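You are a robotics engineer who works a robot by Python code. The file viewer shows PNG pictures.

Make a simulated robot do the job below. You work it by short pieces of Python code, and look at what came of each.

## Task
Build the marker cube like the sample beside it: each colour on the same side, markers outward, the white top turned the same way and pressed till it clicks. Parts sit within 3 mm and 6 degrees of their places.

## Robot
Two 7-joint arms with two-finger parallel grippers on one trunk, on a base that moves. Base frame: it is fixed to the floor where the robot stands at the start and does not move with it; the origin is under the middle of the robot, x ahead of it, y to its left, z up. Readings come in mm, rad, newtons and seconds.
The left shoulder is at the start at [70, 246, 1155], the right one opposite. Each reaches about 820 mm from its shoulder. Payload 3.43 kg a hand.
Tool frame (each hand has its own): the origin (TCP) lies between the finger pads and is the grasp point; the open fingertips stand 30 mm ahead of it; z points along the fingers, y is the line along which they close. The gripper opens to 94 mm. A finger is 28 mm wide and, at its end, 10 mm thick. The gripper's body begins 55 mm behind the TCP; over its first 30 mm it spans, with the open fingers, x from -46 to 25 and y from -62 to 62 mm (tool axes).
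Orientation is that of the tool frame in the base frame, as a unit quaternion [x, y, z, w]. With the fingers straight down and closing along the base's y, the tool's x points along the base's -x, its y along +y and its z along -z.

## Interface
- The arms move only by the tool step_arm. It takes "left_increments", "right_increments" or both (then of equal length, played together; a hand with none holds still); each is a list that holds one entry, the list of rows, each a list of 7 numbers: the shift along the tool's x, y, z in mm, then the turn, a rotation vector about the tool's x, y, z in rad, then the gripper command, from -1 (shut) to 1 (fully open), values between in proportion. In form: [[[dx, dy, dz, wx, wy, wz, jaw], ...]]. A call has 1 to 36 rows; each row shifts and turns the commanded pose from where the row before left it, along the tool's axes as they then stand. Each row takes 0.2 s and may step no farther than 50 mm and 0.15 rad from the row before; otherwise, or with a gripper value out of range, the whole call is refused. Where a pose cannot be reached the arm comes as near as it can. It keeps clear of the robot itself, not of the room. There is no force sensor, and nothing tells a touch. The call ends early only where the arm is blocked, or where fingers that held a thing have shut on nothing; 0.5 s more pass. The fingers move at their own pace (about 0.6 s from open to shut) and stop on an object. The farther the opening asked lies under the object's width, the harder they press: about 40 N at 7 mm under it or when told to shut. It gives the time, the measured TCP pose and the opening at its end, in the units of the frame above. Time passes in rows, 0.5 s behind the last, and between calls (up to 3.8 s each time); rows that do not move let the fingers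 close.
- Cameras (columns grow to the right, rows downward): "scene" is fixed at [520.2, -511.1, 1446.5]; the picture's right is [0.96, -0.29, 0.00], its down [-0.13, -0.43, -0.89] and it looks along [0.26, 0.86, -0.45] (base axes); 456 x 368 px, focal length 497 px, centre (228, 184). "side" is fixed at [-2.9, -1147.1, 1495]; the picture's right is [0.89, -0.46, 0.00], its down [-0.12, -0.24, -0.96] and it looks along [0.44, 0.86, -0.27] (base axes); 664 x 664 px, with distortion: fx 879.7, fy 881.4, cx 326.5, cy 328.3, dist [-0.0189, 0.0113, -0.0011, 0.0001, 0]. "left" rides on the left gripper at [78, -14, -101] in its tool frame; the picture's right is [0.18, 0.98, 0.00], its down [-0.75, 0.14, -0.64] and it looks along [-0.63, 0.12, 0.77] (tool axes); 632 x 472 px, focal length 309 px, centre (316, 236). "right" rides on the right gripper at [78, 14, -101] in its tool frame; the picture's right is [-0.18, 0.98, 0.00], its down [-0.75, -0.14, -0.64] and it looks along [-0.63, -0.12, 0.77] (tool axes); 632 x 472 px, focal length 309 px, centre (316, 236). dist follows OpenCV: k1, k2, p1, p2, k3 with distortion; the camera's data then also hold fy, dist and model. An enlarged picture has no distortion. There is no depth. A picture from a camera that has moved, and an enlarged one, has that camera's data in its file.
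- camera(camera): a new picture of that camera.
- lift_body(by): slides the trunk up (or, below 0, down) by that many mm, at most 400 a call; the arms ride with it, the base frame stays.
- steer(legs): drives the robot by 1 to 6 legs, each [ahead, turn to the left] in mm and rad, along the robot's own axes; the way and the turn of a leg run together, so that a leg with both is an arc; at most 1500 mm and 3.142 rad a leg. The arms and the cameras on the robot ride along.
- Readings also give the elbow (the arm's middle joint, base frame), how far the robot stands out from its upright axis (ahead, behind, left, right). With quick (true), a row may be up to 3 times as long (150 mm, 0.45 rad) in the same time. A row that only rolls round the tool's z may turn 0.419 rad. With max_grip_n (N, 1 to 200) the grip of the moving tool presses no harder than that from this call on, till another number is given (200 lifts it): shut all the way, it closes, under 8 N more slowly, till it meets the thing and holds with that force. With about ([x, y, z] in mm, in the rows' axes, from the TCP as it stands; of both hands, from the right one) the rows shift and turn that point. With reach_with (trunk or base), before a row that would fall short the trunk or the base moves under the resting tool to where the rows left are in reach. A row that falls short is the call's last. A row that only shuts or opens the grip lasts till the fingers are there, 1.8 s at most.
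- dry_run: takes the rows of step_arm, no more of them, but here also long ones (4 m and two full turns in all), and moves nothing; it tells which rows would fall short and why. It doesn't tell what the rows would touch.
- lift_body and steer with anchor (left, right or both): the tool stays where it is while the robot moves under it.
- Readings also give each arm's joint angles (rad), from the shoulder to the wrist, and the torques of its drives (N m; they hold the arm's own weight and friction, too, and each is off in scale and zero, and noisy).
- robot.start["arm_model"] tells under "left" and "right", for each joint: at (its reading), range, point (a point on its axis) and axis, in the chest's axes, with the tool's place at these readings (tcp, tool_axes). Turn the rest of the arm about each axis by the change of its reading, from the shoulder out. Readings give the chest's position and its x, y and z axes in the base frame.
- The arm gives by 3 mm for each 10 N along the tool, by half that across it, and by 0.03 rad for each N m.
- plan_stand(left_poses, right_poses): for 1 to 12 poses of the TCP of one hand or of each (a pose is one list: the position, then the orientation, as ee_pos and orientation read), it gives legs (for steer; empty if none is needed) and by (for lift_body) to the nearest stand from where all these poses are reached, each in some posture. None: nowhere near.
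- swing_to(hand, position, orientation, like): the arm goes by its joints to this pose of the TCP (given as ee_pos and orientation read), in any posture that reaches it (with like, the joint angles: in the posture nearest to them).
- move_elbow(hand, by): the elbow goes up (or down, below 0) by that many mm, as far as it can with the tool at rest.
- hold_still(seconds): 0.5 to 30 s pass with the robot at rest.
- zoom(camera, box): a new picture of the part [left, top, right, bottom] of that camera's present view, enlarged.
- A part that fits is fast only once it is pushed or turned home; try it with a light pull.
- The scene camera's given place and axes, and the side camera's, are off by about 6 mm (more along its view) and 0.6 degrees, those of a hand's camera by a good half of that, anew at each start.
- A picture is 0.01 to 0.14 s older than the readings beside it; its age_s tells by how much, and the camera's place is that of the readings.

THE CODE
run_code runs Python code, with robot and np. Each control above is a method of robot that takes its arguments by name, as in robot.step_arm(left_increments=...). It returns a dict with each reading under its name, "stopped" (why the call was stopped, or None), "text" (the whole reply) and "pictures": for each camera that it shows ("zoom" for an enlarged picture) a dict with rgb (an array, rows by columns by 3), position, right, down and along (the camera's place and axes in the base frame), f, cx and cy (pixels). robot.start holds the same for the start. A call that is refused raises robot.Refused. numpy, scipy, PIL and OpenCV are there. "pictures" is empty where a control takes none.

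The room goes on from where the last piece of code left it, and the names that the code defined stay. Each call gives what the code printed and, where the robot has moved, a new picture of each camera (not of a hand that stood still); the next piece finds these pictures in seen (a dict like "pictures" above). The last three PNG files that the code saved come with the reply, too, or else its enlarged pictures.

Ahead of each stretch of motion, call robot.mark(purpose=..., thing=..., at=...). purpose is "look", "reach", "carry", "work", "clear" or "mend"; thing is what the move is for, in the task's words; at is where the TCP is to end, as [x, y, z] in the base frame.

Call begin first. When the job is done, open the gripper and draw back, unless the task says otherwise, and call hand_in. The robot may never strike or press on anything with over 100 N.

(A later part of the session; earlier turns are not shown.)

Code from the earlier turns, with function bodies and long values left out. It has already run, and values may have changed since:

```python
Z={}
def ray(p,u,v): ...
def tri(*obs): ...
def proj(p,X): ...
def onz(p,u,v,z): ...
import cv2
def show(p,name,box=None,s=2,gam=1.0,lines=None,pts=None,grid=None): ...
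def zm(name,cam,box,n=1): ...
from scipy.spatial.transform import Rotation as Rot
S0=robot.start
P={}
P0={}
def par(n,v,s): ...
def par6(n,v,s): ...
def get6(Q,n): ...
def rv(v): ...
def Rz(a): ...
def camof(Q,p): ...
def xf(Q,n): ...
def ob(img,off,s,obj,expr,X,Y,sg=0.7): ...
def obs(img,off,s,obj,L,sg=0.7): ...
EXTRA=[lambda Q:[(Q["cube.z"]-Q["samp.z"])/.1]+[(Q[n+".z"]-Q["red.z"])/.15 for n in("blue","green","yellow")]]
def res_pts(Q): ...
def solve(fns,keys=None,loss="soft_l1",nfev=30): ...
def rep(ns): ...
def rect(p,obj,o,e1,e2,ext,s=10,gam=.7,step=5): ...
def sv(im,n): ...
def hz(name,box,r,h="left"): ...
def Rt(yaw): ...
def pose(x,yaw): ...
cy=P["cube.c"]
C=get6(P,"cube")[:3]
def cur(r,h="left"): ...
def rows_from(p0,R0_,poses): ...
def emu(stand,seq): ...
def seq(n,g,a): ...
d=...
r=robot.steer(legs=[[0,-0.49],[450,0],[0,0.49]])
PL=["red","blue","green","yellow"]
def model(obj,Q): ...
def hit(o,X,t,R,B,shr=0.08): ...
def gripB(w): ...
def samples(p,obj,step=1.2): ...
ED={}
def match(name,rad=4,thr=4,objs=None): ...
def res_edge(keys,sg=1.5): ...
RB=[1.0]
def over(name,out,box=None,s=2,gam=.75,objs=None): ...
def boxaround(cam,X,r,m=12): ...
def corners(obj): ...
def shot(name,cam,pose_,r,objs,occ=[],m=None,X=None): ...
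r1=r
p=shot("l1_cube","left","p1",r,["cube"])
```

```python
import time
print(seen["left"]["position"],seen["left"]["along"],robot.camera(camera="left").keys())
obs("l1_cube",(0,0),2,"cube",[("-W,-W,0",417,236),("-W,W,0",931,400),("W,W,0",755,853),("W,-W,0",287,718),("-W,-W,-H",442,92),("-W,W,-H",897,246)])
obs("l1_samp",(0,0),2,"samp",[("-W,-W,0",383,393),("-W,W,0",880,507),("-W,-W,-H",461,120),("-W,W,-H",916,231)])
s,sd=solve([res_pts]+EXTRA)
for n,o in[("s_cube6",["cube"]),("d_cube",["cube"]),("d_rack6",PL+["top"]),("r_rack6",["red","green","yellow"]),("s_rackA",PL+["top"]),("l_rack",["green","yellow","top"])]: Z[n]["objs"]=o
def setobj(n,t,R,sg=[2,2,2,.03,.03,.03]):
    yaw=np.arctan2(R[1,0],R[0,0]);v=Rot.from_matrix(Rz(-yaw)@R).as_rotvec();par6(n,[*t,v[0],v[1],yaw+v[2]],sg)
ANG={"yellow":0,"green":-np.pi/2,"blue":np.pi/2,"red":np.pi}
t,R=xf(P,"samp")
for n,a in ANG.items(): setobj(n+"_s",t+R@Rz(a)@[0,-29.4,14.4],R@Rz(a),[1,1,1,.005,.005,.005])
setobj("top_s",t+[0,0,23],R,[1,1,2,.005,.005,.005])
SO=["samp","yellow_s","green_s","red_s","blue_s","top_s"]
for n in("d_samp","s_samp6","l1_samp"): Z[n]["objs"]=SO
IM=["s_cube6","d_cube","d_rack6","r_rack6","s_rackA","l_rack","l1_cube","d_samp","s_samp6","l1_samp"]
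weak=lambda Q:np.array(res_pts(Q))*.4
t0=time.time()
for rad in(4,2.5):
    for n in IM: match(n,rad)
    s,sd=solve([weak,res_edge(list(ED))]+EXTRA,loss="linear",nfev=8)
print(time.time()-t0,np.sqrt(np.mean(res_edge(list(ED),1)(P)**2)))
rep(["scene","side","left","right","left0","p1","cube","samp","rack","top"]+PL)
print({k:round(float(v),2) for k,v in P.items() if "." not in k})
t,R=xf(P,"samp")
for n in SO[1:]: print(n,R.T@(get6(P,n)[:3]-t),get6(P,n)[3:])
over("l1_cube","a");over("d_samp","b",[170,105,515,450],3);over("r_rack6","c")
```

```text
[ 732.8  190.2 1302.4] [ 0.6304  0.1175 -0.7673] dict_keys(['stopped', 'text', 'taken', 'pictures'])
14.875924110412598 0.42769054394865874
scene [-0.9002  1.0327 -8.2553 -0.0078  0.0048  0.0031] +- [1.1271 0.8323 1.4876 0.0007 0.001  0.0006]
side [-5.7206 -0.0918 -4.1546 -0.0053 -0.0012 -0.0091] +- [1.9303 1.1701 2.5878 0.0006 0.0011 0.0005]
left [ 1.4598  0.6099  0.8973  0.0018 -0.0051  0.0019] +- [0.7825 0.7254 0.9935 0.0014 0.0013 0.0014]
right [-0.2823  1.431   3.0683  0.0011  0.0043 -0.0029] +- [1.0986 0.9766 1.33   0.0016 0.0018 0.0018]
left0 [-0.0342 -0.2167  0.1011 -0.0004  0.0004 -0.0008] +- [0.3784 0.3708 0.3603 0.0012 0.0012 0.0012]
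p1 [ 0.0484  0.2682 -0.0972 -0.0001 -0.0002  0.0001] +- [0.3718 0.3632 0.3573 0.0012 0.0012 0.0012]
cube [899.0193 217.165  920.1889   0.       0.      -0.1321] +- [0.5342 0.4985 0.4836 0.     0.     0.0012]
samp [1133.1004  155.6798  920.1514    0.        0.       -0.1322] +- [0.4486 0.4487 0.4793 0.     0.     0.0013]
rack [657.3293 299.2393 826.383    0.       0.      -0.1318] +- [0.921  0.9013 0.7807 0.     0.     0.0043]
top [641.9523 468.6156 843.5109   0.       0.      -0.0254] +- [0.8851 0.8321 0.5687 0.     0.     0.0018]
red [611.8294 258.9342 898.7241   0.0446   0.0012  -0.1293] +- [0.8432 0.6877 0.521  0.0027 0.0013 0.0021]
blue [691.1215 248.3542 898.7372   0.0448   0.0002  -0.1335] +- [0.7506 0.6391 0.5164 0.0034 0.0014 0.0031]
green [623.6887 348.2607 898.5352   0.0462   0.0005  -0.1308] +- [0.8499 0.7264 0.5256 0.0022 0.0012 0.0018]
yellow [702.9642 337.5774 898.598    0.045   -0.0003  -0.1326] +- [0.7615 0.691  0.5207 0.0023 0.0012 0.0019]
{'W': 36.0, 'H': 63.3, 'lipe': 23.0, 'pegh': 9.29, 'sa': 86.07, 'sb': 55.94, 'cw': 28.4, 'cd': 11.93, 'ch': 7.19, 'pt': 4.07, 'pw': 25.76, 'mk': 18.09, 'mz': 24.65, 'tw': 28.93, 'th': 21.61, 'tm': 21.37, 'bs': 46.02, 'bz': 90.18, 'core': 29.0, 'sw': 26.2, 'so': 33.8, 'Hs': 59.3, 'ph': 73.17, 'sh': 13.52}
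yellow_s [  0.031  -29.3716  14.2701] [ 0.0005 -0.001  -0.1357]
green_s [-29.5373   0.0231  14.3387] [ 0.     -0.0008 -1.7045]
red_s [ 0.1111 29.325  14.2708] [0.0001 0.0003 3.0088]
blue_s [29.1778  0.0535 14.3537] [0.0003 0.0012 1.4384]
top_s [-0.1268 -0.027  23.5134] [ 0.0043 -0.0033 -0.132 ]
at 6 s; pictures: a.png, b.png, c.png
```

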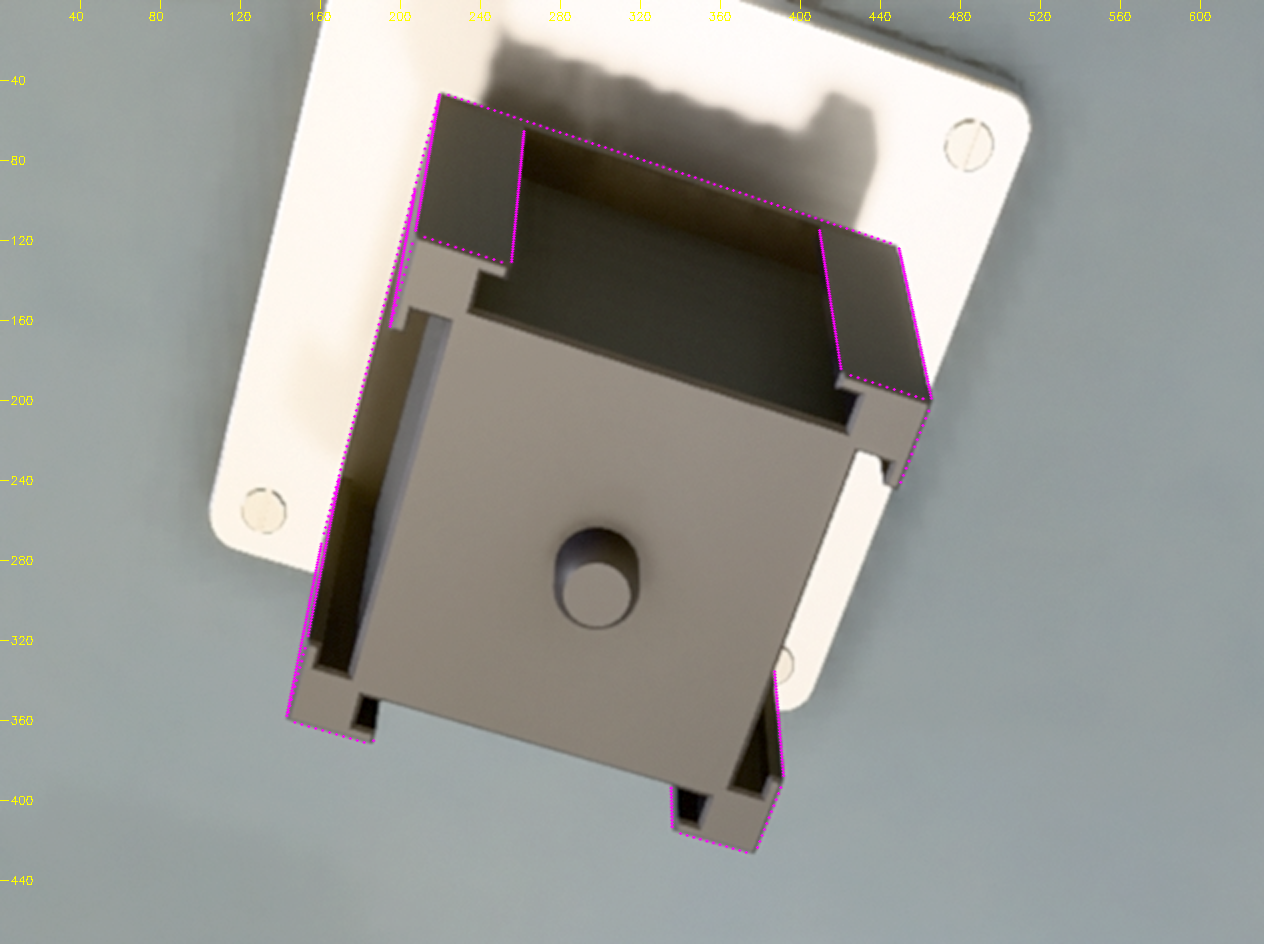

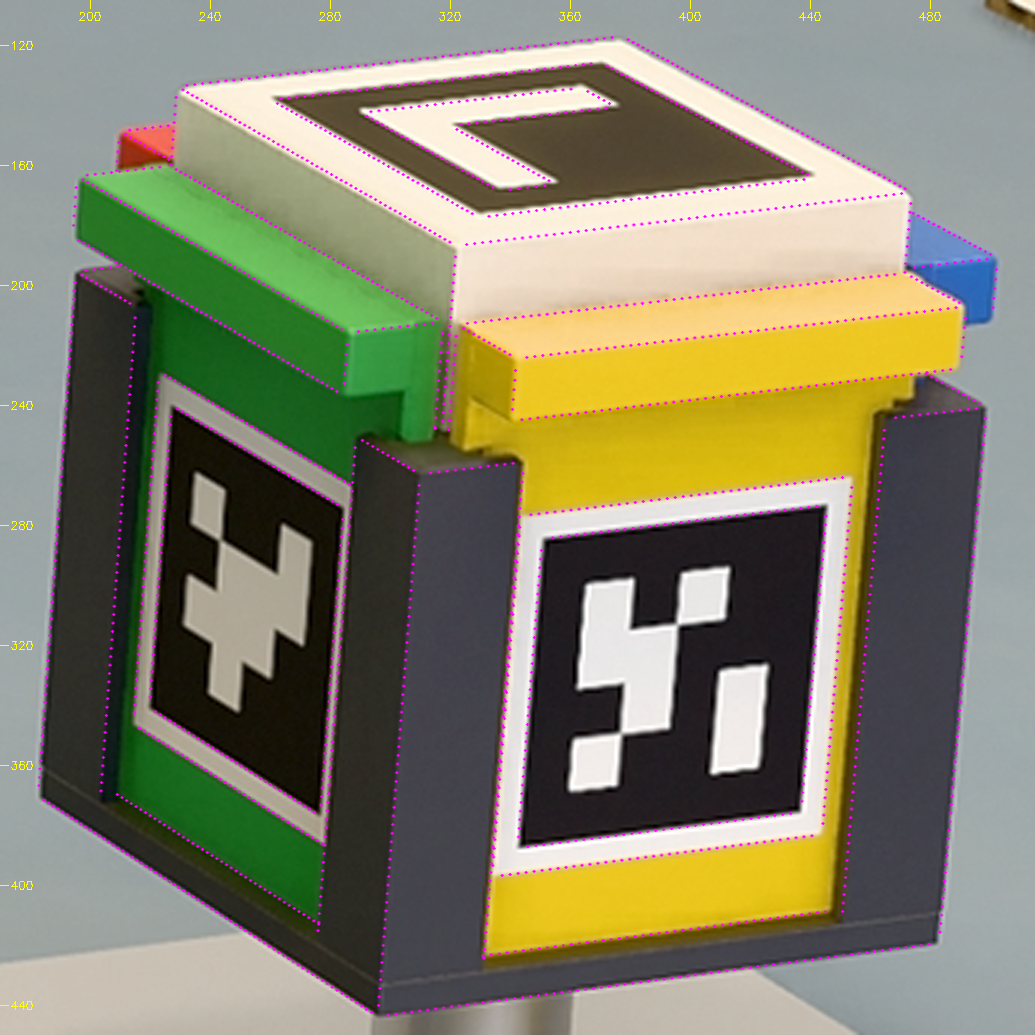

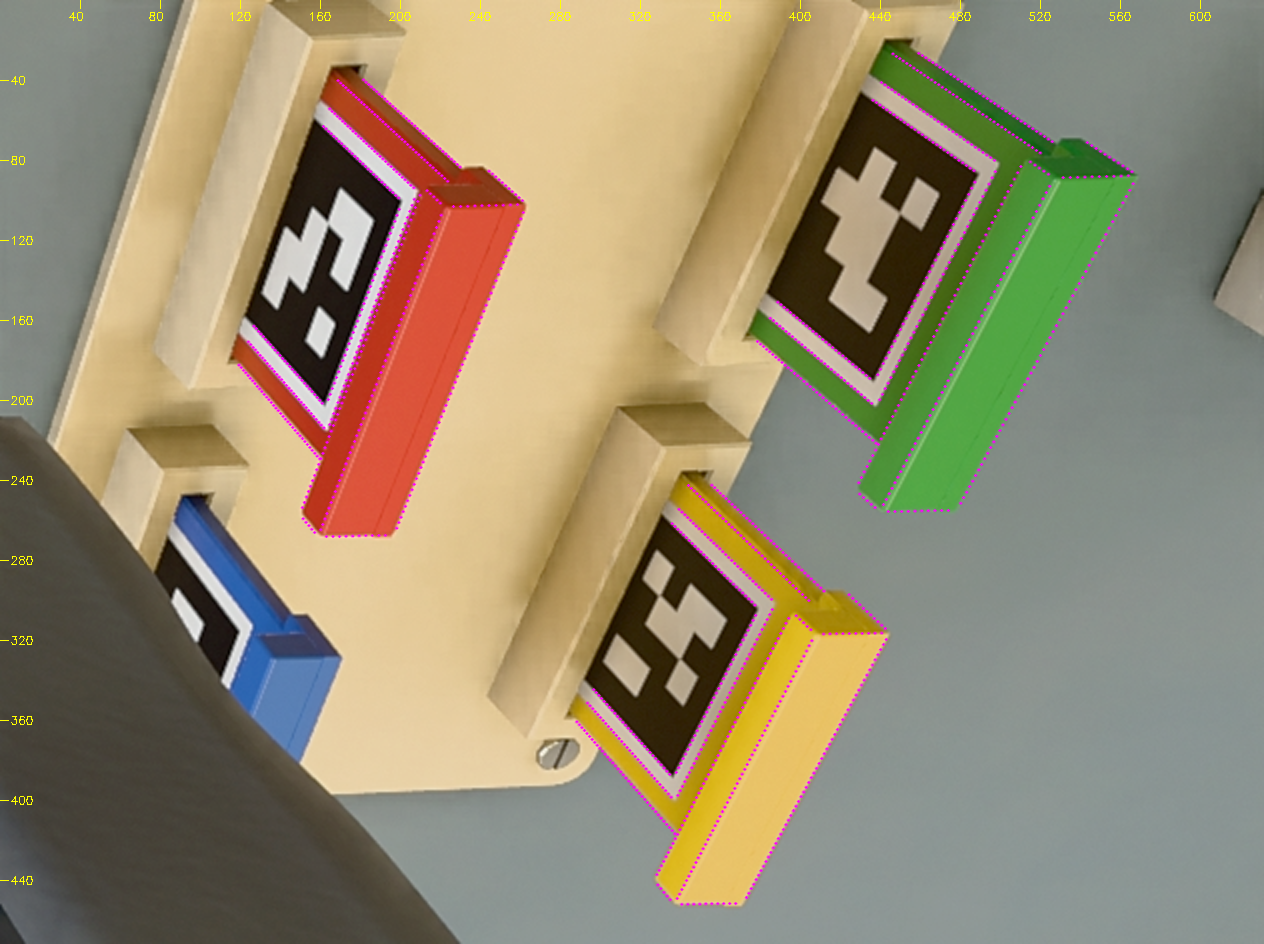

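```python
def jaw(w): return w/47-1
def yawof(R,near=0):
    y=np.arctan2(-R[0,1],R[1,1]);return y+2*np.pi*round((near-y)/2/np.pi)
ST={"r":r,"yaw":0.,"j":1.,"cmd":None}
LOG=[]
def curve(pts,blend):
    pts=[np.array(p,float) for p in pts];out=[pts[0]]
    for i in range(1,len(pts)-1):
        a,b,c=pts[i-1:i+2];bl=blend[i-1] if np.ndim(blend) else blend
        la,lc=np.linalg.norm((b-a)[:3]),np.linalg.norm((c-b)[:3])
        p0=b+(a-b)*min(bl/la,1 if i==1 else .5);p2=b+(c-b)*min(bl/lc,1 if i==len(pts)-2 else .5)
        out+=[(1-t)**2*p0+2*t*(1-t)*b+t*t*p2 for t in np.linspace(0,1,20)]
    return np.array(out+[pts[-1]])
def plan(way,v=40,w=.135,blend=30,j=None,jr=(0,.7),ramp=2.5,tilt=None,start=None):
    p0,Rc=start or cur(ST["r"]);y0=yawof(Rc,ST["yaw"])
    c=curve([[*p0,y0]]+way,blend);d=np.diff(c,axis=0)
    m=np.r_[0,np.cumsum(np.maximum(np.linalg.norm(d[:,:3],axis=1)/v,np.abs(d[:,3])/w)+1e-9)]
    n=max(1,int(m[-1]))
    while True:
        k=np.arange(n)+.5;sp=np.minimum(1,np.minimum(k,n-k)/ramp)
        if sp.sum()>=m[-1]: break
        n+=1
    u=np.cumsum(sp)/sp.sum();E0=Rot.from_matrix(Rc@Rt(y0).T).as_rotvec();E1=np.zeros(3) if tilt is None else np.array(tilt);out=[]
    for x in u:
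        q=np.array([np.interp(x*m[-1],m,c[:,i]) for i in range(4)])
        jj=ST["j"] if j is None else ST["j"]+(j-ST["j"])*np.clip((x-jr[0])/(jr[1]-jr[0]),0,1)
        out.append((q[:3],rv(E0*(1-x)+E1*x)@Rt(q[3]),jj))
    return rows_from(p0,Rc,out),out[-1],way[-1][3]
def send(rows,goal=None,**kw):
    r=robot.step_arm(left_increments=[rows],**kw);ST["r"]=r;ST["j"]=rows[-1][6];p,R=cur(r);LOG.append((goal,r))
    s=f'rows {len(rows)} t {r["t"]} pos {p} yaw {yawof(R,ST["yaw"]):.4f} w {r["left_gripper_width"]} stopped {r["stopped"]}'
    if goal: s+=f' err {p-goal[0]} {Rot.from_matrix(R@goal[1].T).as_rotvec()}'
    print(s,"\n q",r["left_joint angles"],"tq",r["left_joint torques"],"chest",r["chest position"]);return r
def go(way,dry=True,kw={},**k):
    rows,goal,y=plan(way,**k)
    if dry:
        d=robot.dry_run(left_increments=[rows])["text"]
        assert "every row is in reach" in d,d
    ST["yaw"]=y;return send(rows,goal,**kw)
def grasp_pt(n):
    t,R=xf(P,n);y=P[n+".c"];return t+Rz(y)@[0,-P["cd"]/2+P[n+".a"]*65,18.5],y
g,y=grasp_pt("yellow");print(g,y)
robot.mark(purpose="reach",thing="yellow marker plate",at=g.tolist())
r=go([[*(g+[0,0,110]),y],[*(g+[0,0,40]),y]],blend=60,j=jaw(30))
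shot("l2_y","left","p2",r,["yellow"],PL);shot("l2_o","left","p2",r,["blue","cube"],PL);shot("s2","scene","p2",r,["yellow"],PL,X=np.array([g+[-30,0,70],g+[30,0,-60]]))
over("l2_y","a");over("l2_o","b");over("s2","c")
```

```text
[702.562  334.5616 917.098 ] -0.13260667391627814
rows 11 t 8.4 pos [701.6 338.  956.7] yaw -0.1361 w 29.2 stopped None err [-0.962   3.4384 -0.398 ] [ 0.0023  0.0039 -0.0035] 
 q [2.602, 0.183, -0.918, 2.028, 0.714, -0.812, -1.211] tq [12.25, -7.2, -1.98, -3.82, -0.08, 0.06, -0.03] chest [394.4, -207.8, 1155.4]
at 8 s; pictures: scene, left, side, a.png, b.png, c.png
```

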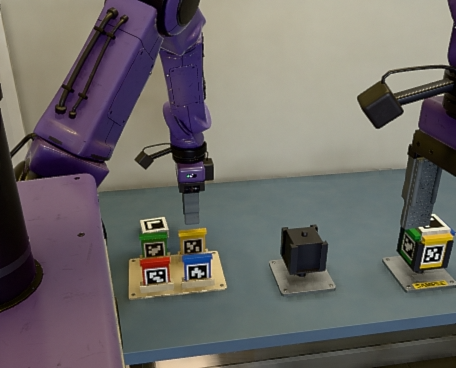

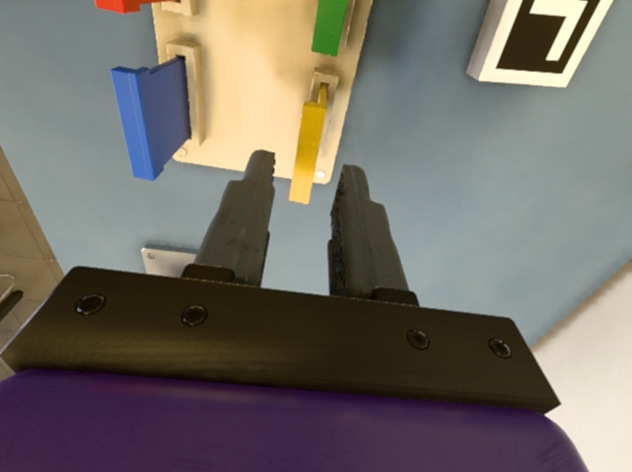

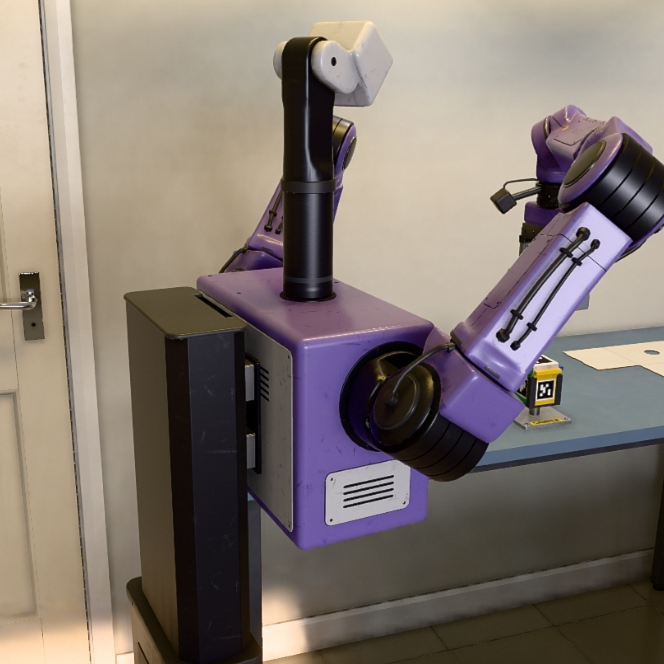

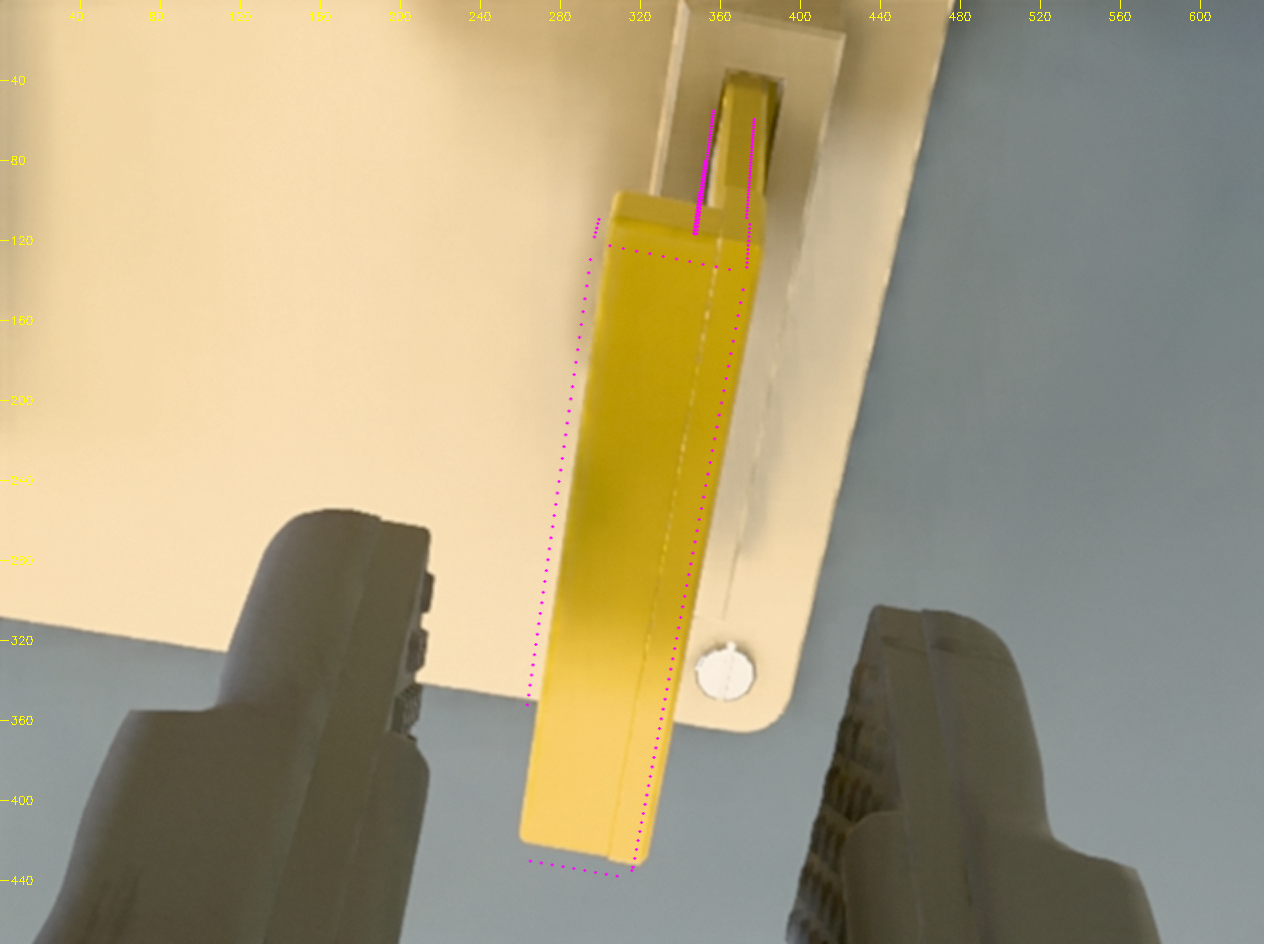

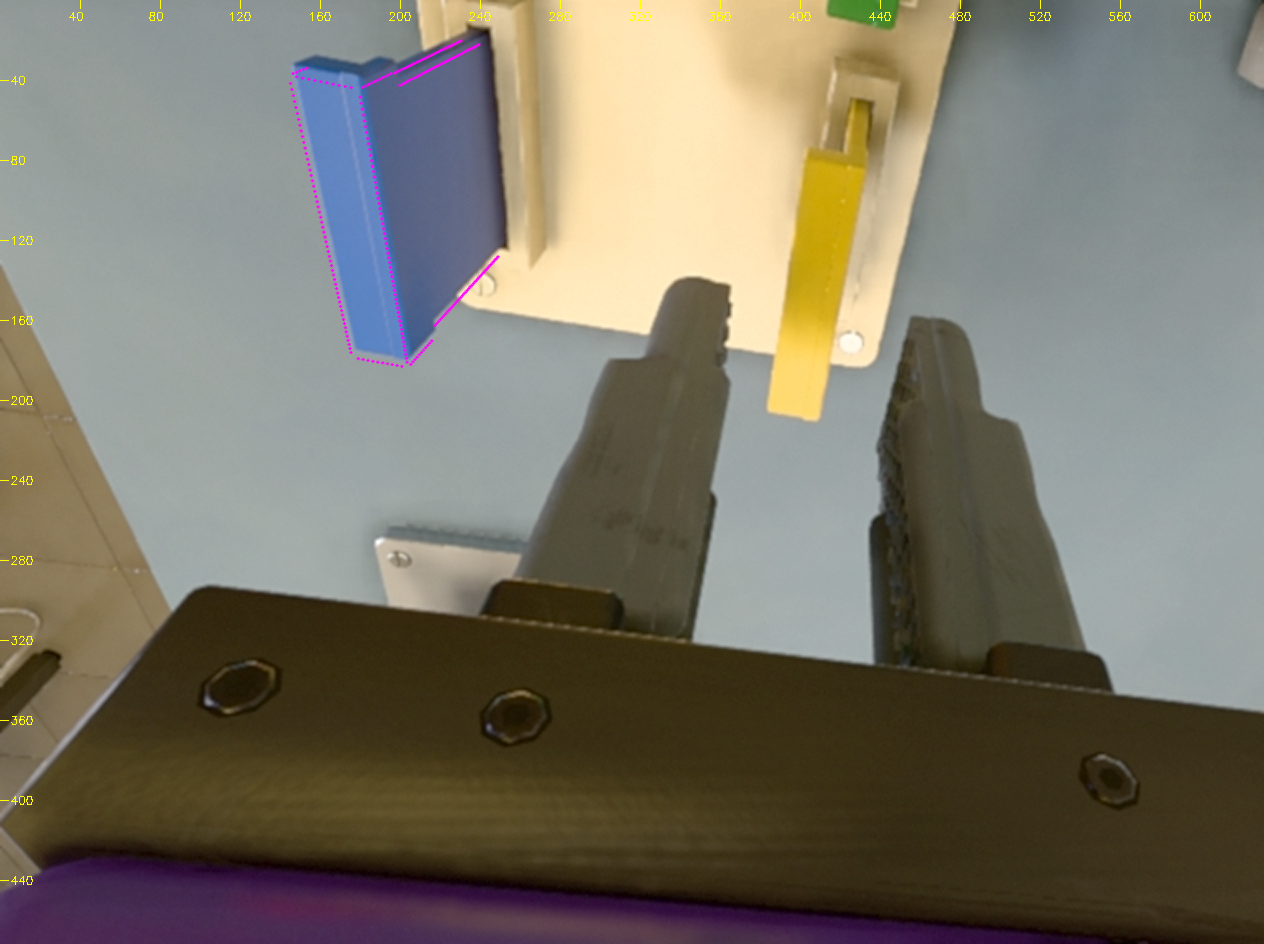

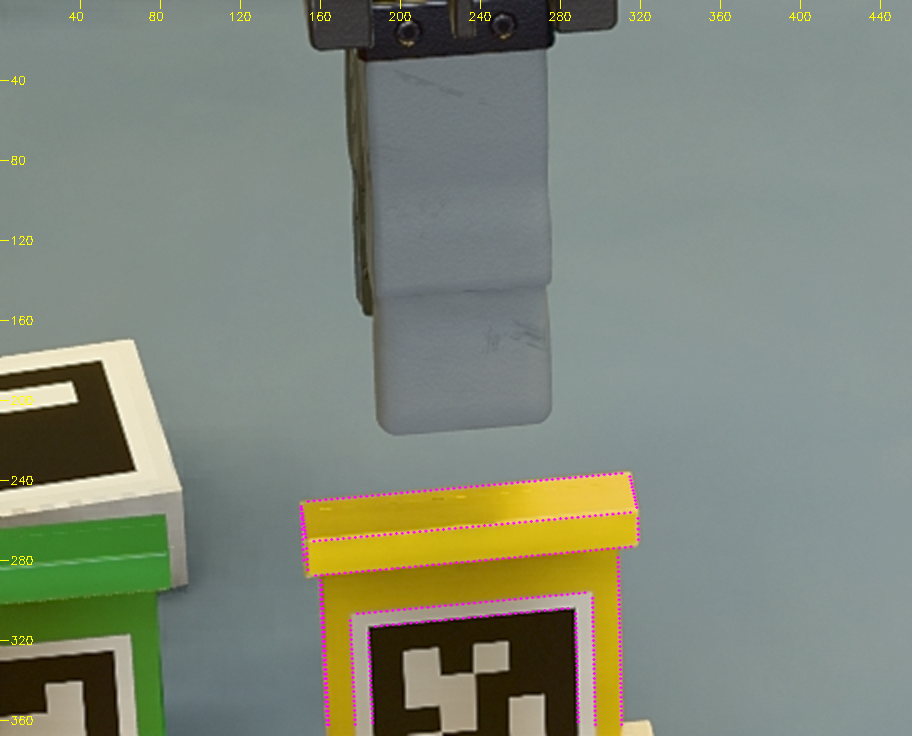

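```python
def camR(p): return np.stack([p["right"],p["down"],p["along"]],1)
for n in("l_rack","l1_cube","l2_y"):
    p=Z[n];print(n,p["tR"].T@(p["position"]-p["tp"]),(p["tR"].T@camR(p)).T.ravel())
print(seen["left"]["position"],Z["l2_y"]["position"],r["pictures"].keys());print(r["text"])
AM=S0["arm_model"]["left"]
def fk(q):
    p=np.array(AM["tcp"]);R=np.array(AM["tool_axes"]).T
    for i in range(6,-1,-1):
        E=rv(np.array(AM["axis"][i])*(q[i]-AM["at"][i]));o=np.array(AM["point"][i]);p=o+E@(p-o);R=E@R
    return p,R
for rr in(S0,r1,r):
    p,R=fk(rr["left_joint angles"]);A=np.array(rr["chest axes"]).T;print("fk",A@p+rr["chest position"],rr["left_ee_pos"],Rot.from_matrix(A@R@cur(rr)[1].T).as_rotvec())
def K6(*ns): return [n+"."+k for n in ns for k in "xyzabc"]
def fit(names,keys,rads=(14,8,4,3),fns=[]):
    for rad in rads:
        RB[0]=max(1,rad/3)
        for n in names: match(n,rad if Z[n]["cam"]=="left" else max(2.5,rad/2))
        s,sd=solve([res_edge([k for k in ED if k[0] in names])]+fns,keys,loss="linear",nfev=10)
    RB[0]=1.;print("rms",{n:round(float(np.sqrt(np.mean(res_edge([k for k in ED if k[0]==n],1)(P)**2))),2) for n in names});return sd
Z["l2_o"]["objs"]=["blue","yellow"]
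shot("l2_t","left","p2",r,["top"],PL)
sd=fit(["l2_y","l2_o","l2_t"],K6("p2","left"))
IM+=["l2_y","l2_o","l2_t"]
s,sd=solve([weak,res_edge(list(ED))]+EXTRA,loss="linear",nfev=8)
rep(["scene","left","left0","p1","p2","cube","top"]+PL)
over("l2_y","a");over("l2_t","b",s=1.3)
tp,tR=cur(r);w=r["left_gripper_width"]/2
L=[[tp+tR@np.array(a),tp+tR@np.array(b)] for s_ in(-1,1) for a,b in[([14,s_*w,30],[-14,s_*w,30]),([14,s_*(w+10),30],[-14,s_*(w+10),30]),([14,s_*w,30],[14,s_*(w+10),30]),([14,s_*w,30],[14,s_*w,0]),([-14,s_*(w+10),30],[-14,s_*(w+10),0])]]
a=show(camof(P,Z["s2"]),"c",[120,100,340,300],3,lines=L);b=show(camof(P,Z["l2_y"]),"c",[80,172,560,472],2,.6,lines=L);sv(np.hstack([a,b]),"c")
```

```text
l_rack [ 78.0728 -13.6562 -99.5   ] [ 0.1867  0.9824 -0.0018 -0.7523  0.1418 -0.6433 -0.6318  0.1216  0.7656]
l1_cube [  77.1716  -14.2544 -100.1   ] [ 0.1833  0.9831 -0.0018 -0.7546  0.1395 -0.6413 -0.6302  0.1188  0.7673]
l2_y [  78.2593  -15.127  -100.5042] [ 0.184   0.9829 -0.0014 -0.7531  0.1401 -0.6428 -0.6316  0.1193  0.766 ]
[ 622.4  333.4 1057.5] [ 622.4  333.4 1057.5] dict_keys([])
t: 8.4
left_ee_pos: [701.6, 338.0, 956.7]
left_orientation: [0.068, 0.998, 0.001, -0.002]
left_gripper_width: 29.2
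left_joint angles: [2.602, 0.183, -0.918, 2.028, 0.714, -0.812, -1.211]
left_joint torques: [12.25, -7.2, -1.98, -3.82, -0.08, 0.06, -0.03]
left_elbow: [626.6, 112.3, 1384.7]
right_ee_pos: [816.2, -221.5, 1218.6]
right_orientation: [0.0, 1.0, -0.001, 0.0]
right_gripper_width: 94.0
right_joint angles: [2.531, 0.264, 1.162, 1.522, 1.864, 1.92, -2.702]
right_joint torques: [8.95, 2.07, 5.56, -7.74, 0.05, 0.03, -0.02]
right_elbow: [638.7, -502.6, 1383.7]
left joints allow a turn about the tool's z of: [2.269, -4.363]
trunk travel left (down, up): [-735.0, 105.0]
robot x, y, heading: [392.8, -206.5, -0.001]
stands out: [480.0, 272.0, 601.0, 368.0]
chest position: [394.4, -207.8, 1155.4]
chest axes: [[1.0, -0.0019, -0.0002], [0.0019, 1.0, -0.0002], [0.0002, 0.0002, 1.0]]
fk [ 416.7511  413.2838 1201.7091] [416.3, 413.3, 1201.6] [-0.0004 -0.      0.0002]
fk [ 808.768   204.9816 1201.9357] [810.0, 204.3, 1202.3] [-0.0001 -0.0006 -0.0013]
fk [703.2659 337.1155 957.944 ] [701.6, 338.0, 956.7] [ 0.002  -0.002  -0.0005]
rms {'l2_y': 0.63, 'l2_o': 0.64, 'l2_t': 0.92}
scene [-0.6016  1.3387 -7.9433 -0.0074  0.0046  0.0033] +- [1.0772 0.8083 1.2836 0.0007 0.001  0.0006]
left [ 1.113   1.309   1.5753  0.0016 -0.0048  0.0019] +- [0.7282 0.6562 0.8174 0.0012 0.0011 0.0013]
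left0 [-0.3268 -0.0883  0.0934  0.0002  0.0014 -0.0006] +- [0.3625 0.3556 0.3486 0.0011 0.0011 0.001 ]
p1 [-0.6121  0.526   0.0361  0.      0.0006 -0.0001] +- [0.318  0.3228 0.3153 0.0011 0.0011 0.001 ]
p2 [ 0.917  -0.5203 -0.1183 -0.0009 -0.0017  0.    ] +- [0.288  0.2955 0.3283 0.0011 0.0013 0.001 ]
cube [899.1403 217.3544 920.1964   0.       0.      -0.1322] +- [0.5081 0.4913 0.4822 0.     0.     0.0012]
top [642.1232 468.9321 843.6025   0.       0.      -0.0255] +- [0.7937 0.7616 0.5471 0.     0.     0.0015]
red [612.0405 259.2597 898.693    0.0457   0.0011  -0.1295] +- [0.7464 0.6709 0.5148 0.0025 0.0013 0.0021]
blue [691.2846 248.527  898.7761   0.0475  -0.      -0.1378] +- [0.6751 0.6247 0.5081 0.0027 0.0012 0.0023]
green [623.8839 348.6067 898.5133   0.0474   0.0005  -0.1309] +- [0.7546 0.6925 0.5189 0.002  0.0012 0.0018]
yellow [703.1566 338.0156 898.5256   0.042   -0.      -0.1314] +- [0.686  0.649  0.512  0.0015 0.0011 0.0015]
at 8 s; pictures: a.png, b.png, c.png
```

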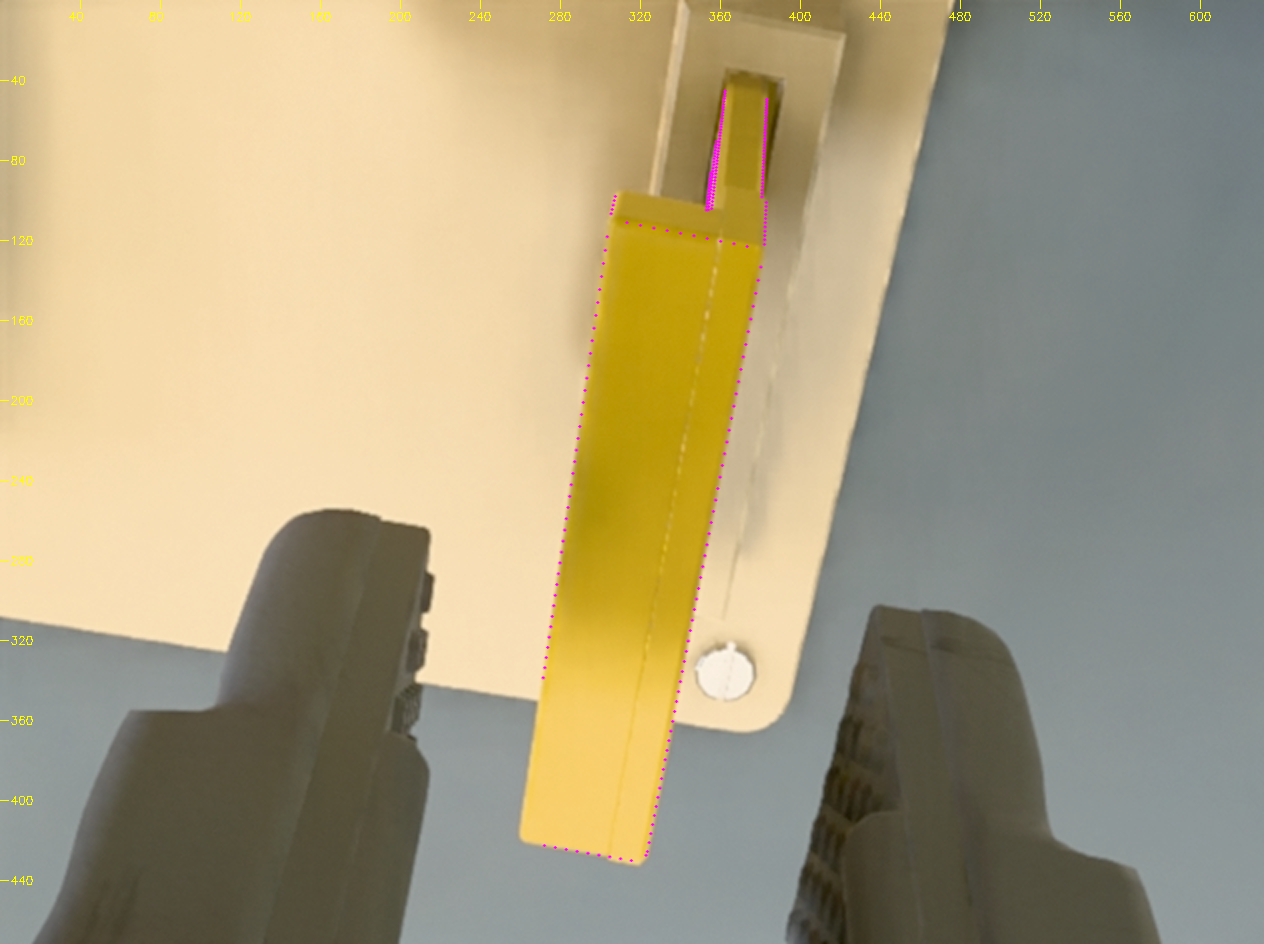

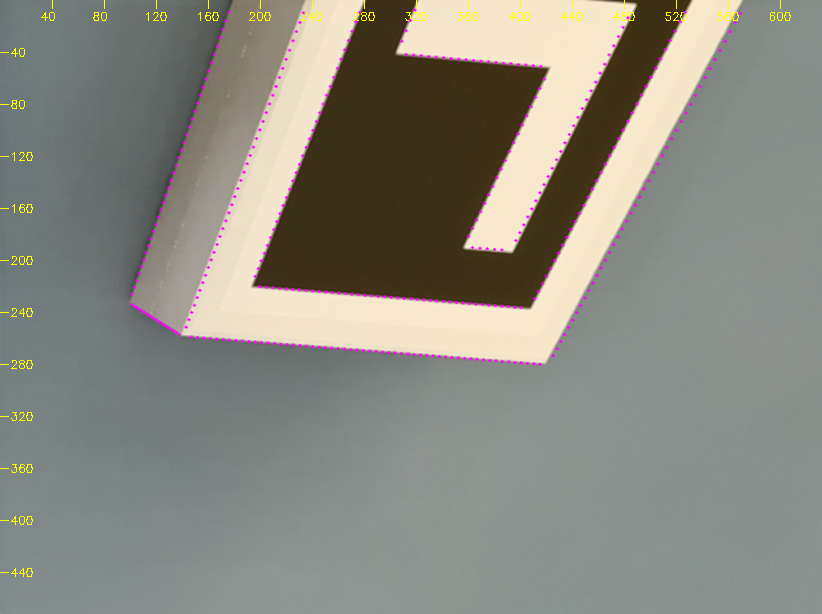

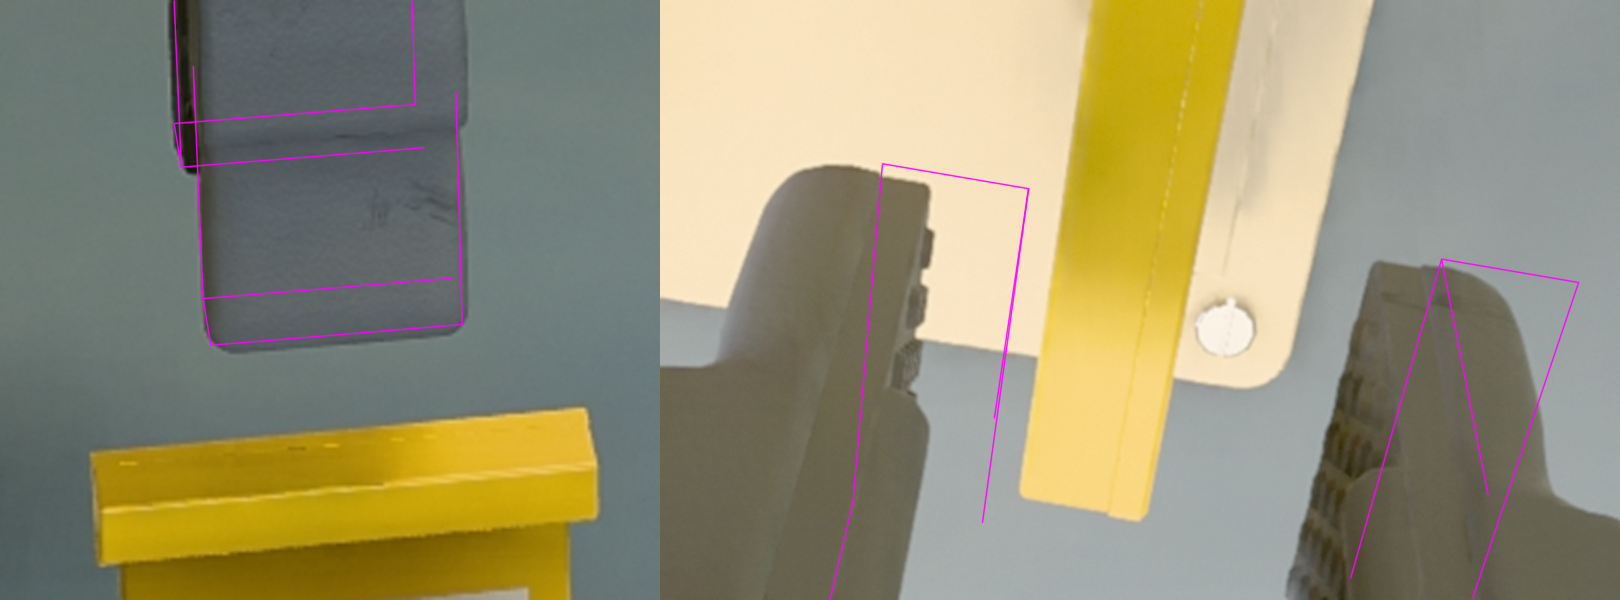

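```python
r2=r
a=show(zm("g1","left",[0,240,220,404]),"a",None,2,.5,grid=40)
b=show(zm("g2","left",[370,270,590,434]),"b",None,2,.5,grid=40)
p=shot("s2g","scene","p2",r,[],X=np.array([tp+[-60,0,110],tp+[50,0,-30]]));show(p,"c",None,2.5,.6,grid=40);
```

```text
at 8 s; pictures: a.png, b.png, c.png
```

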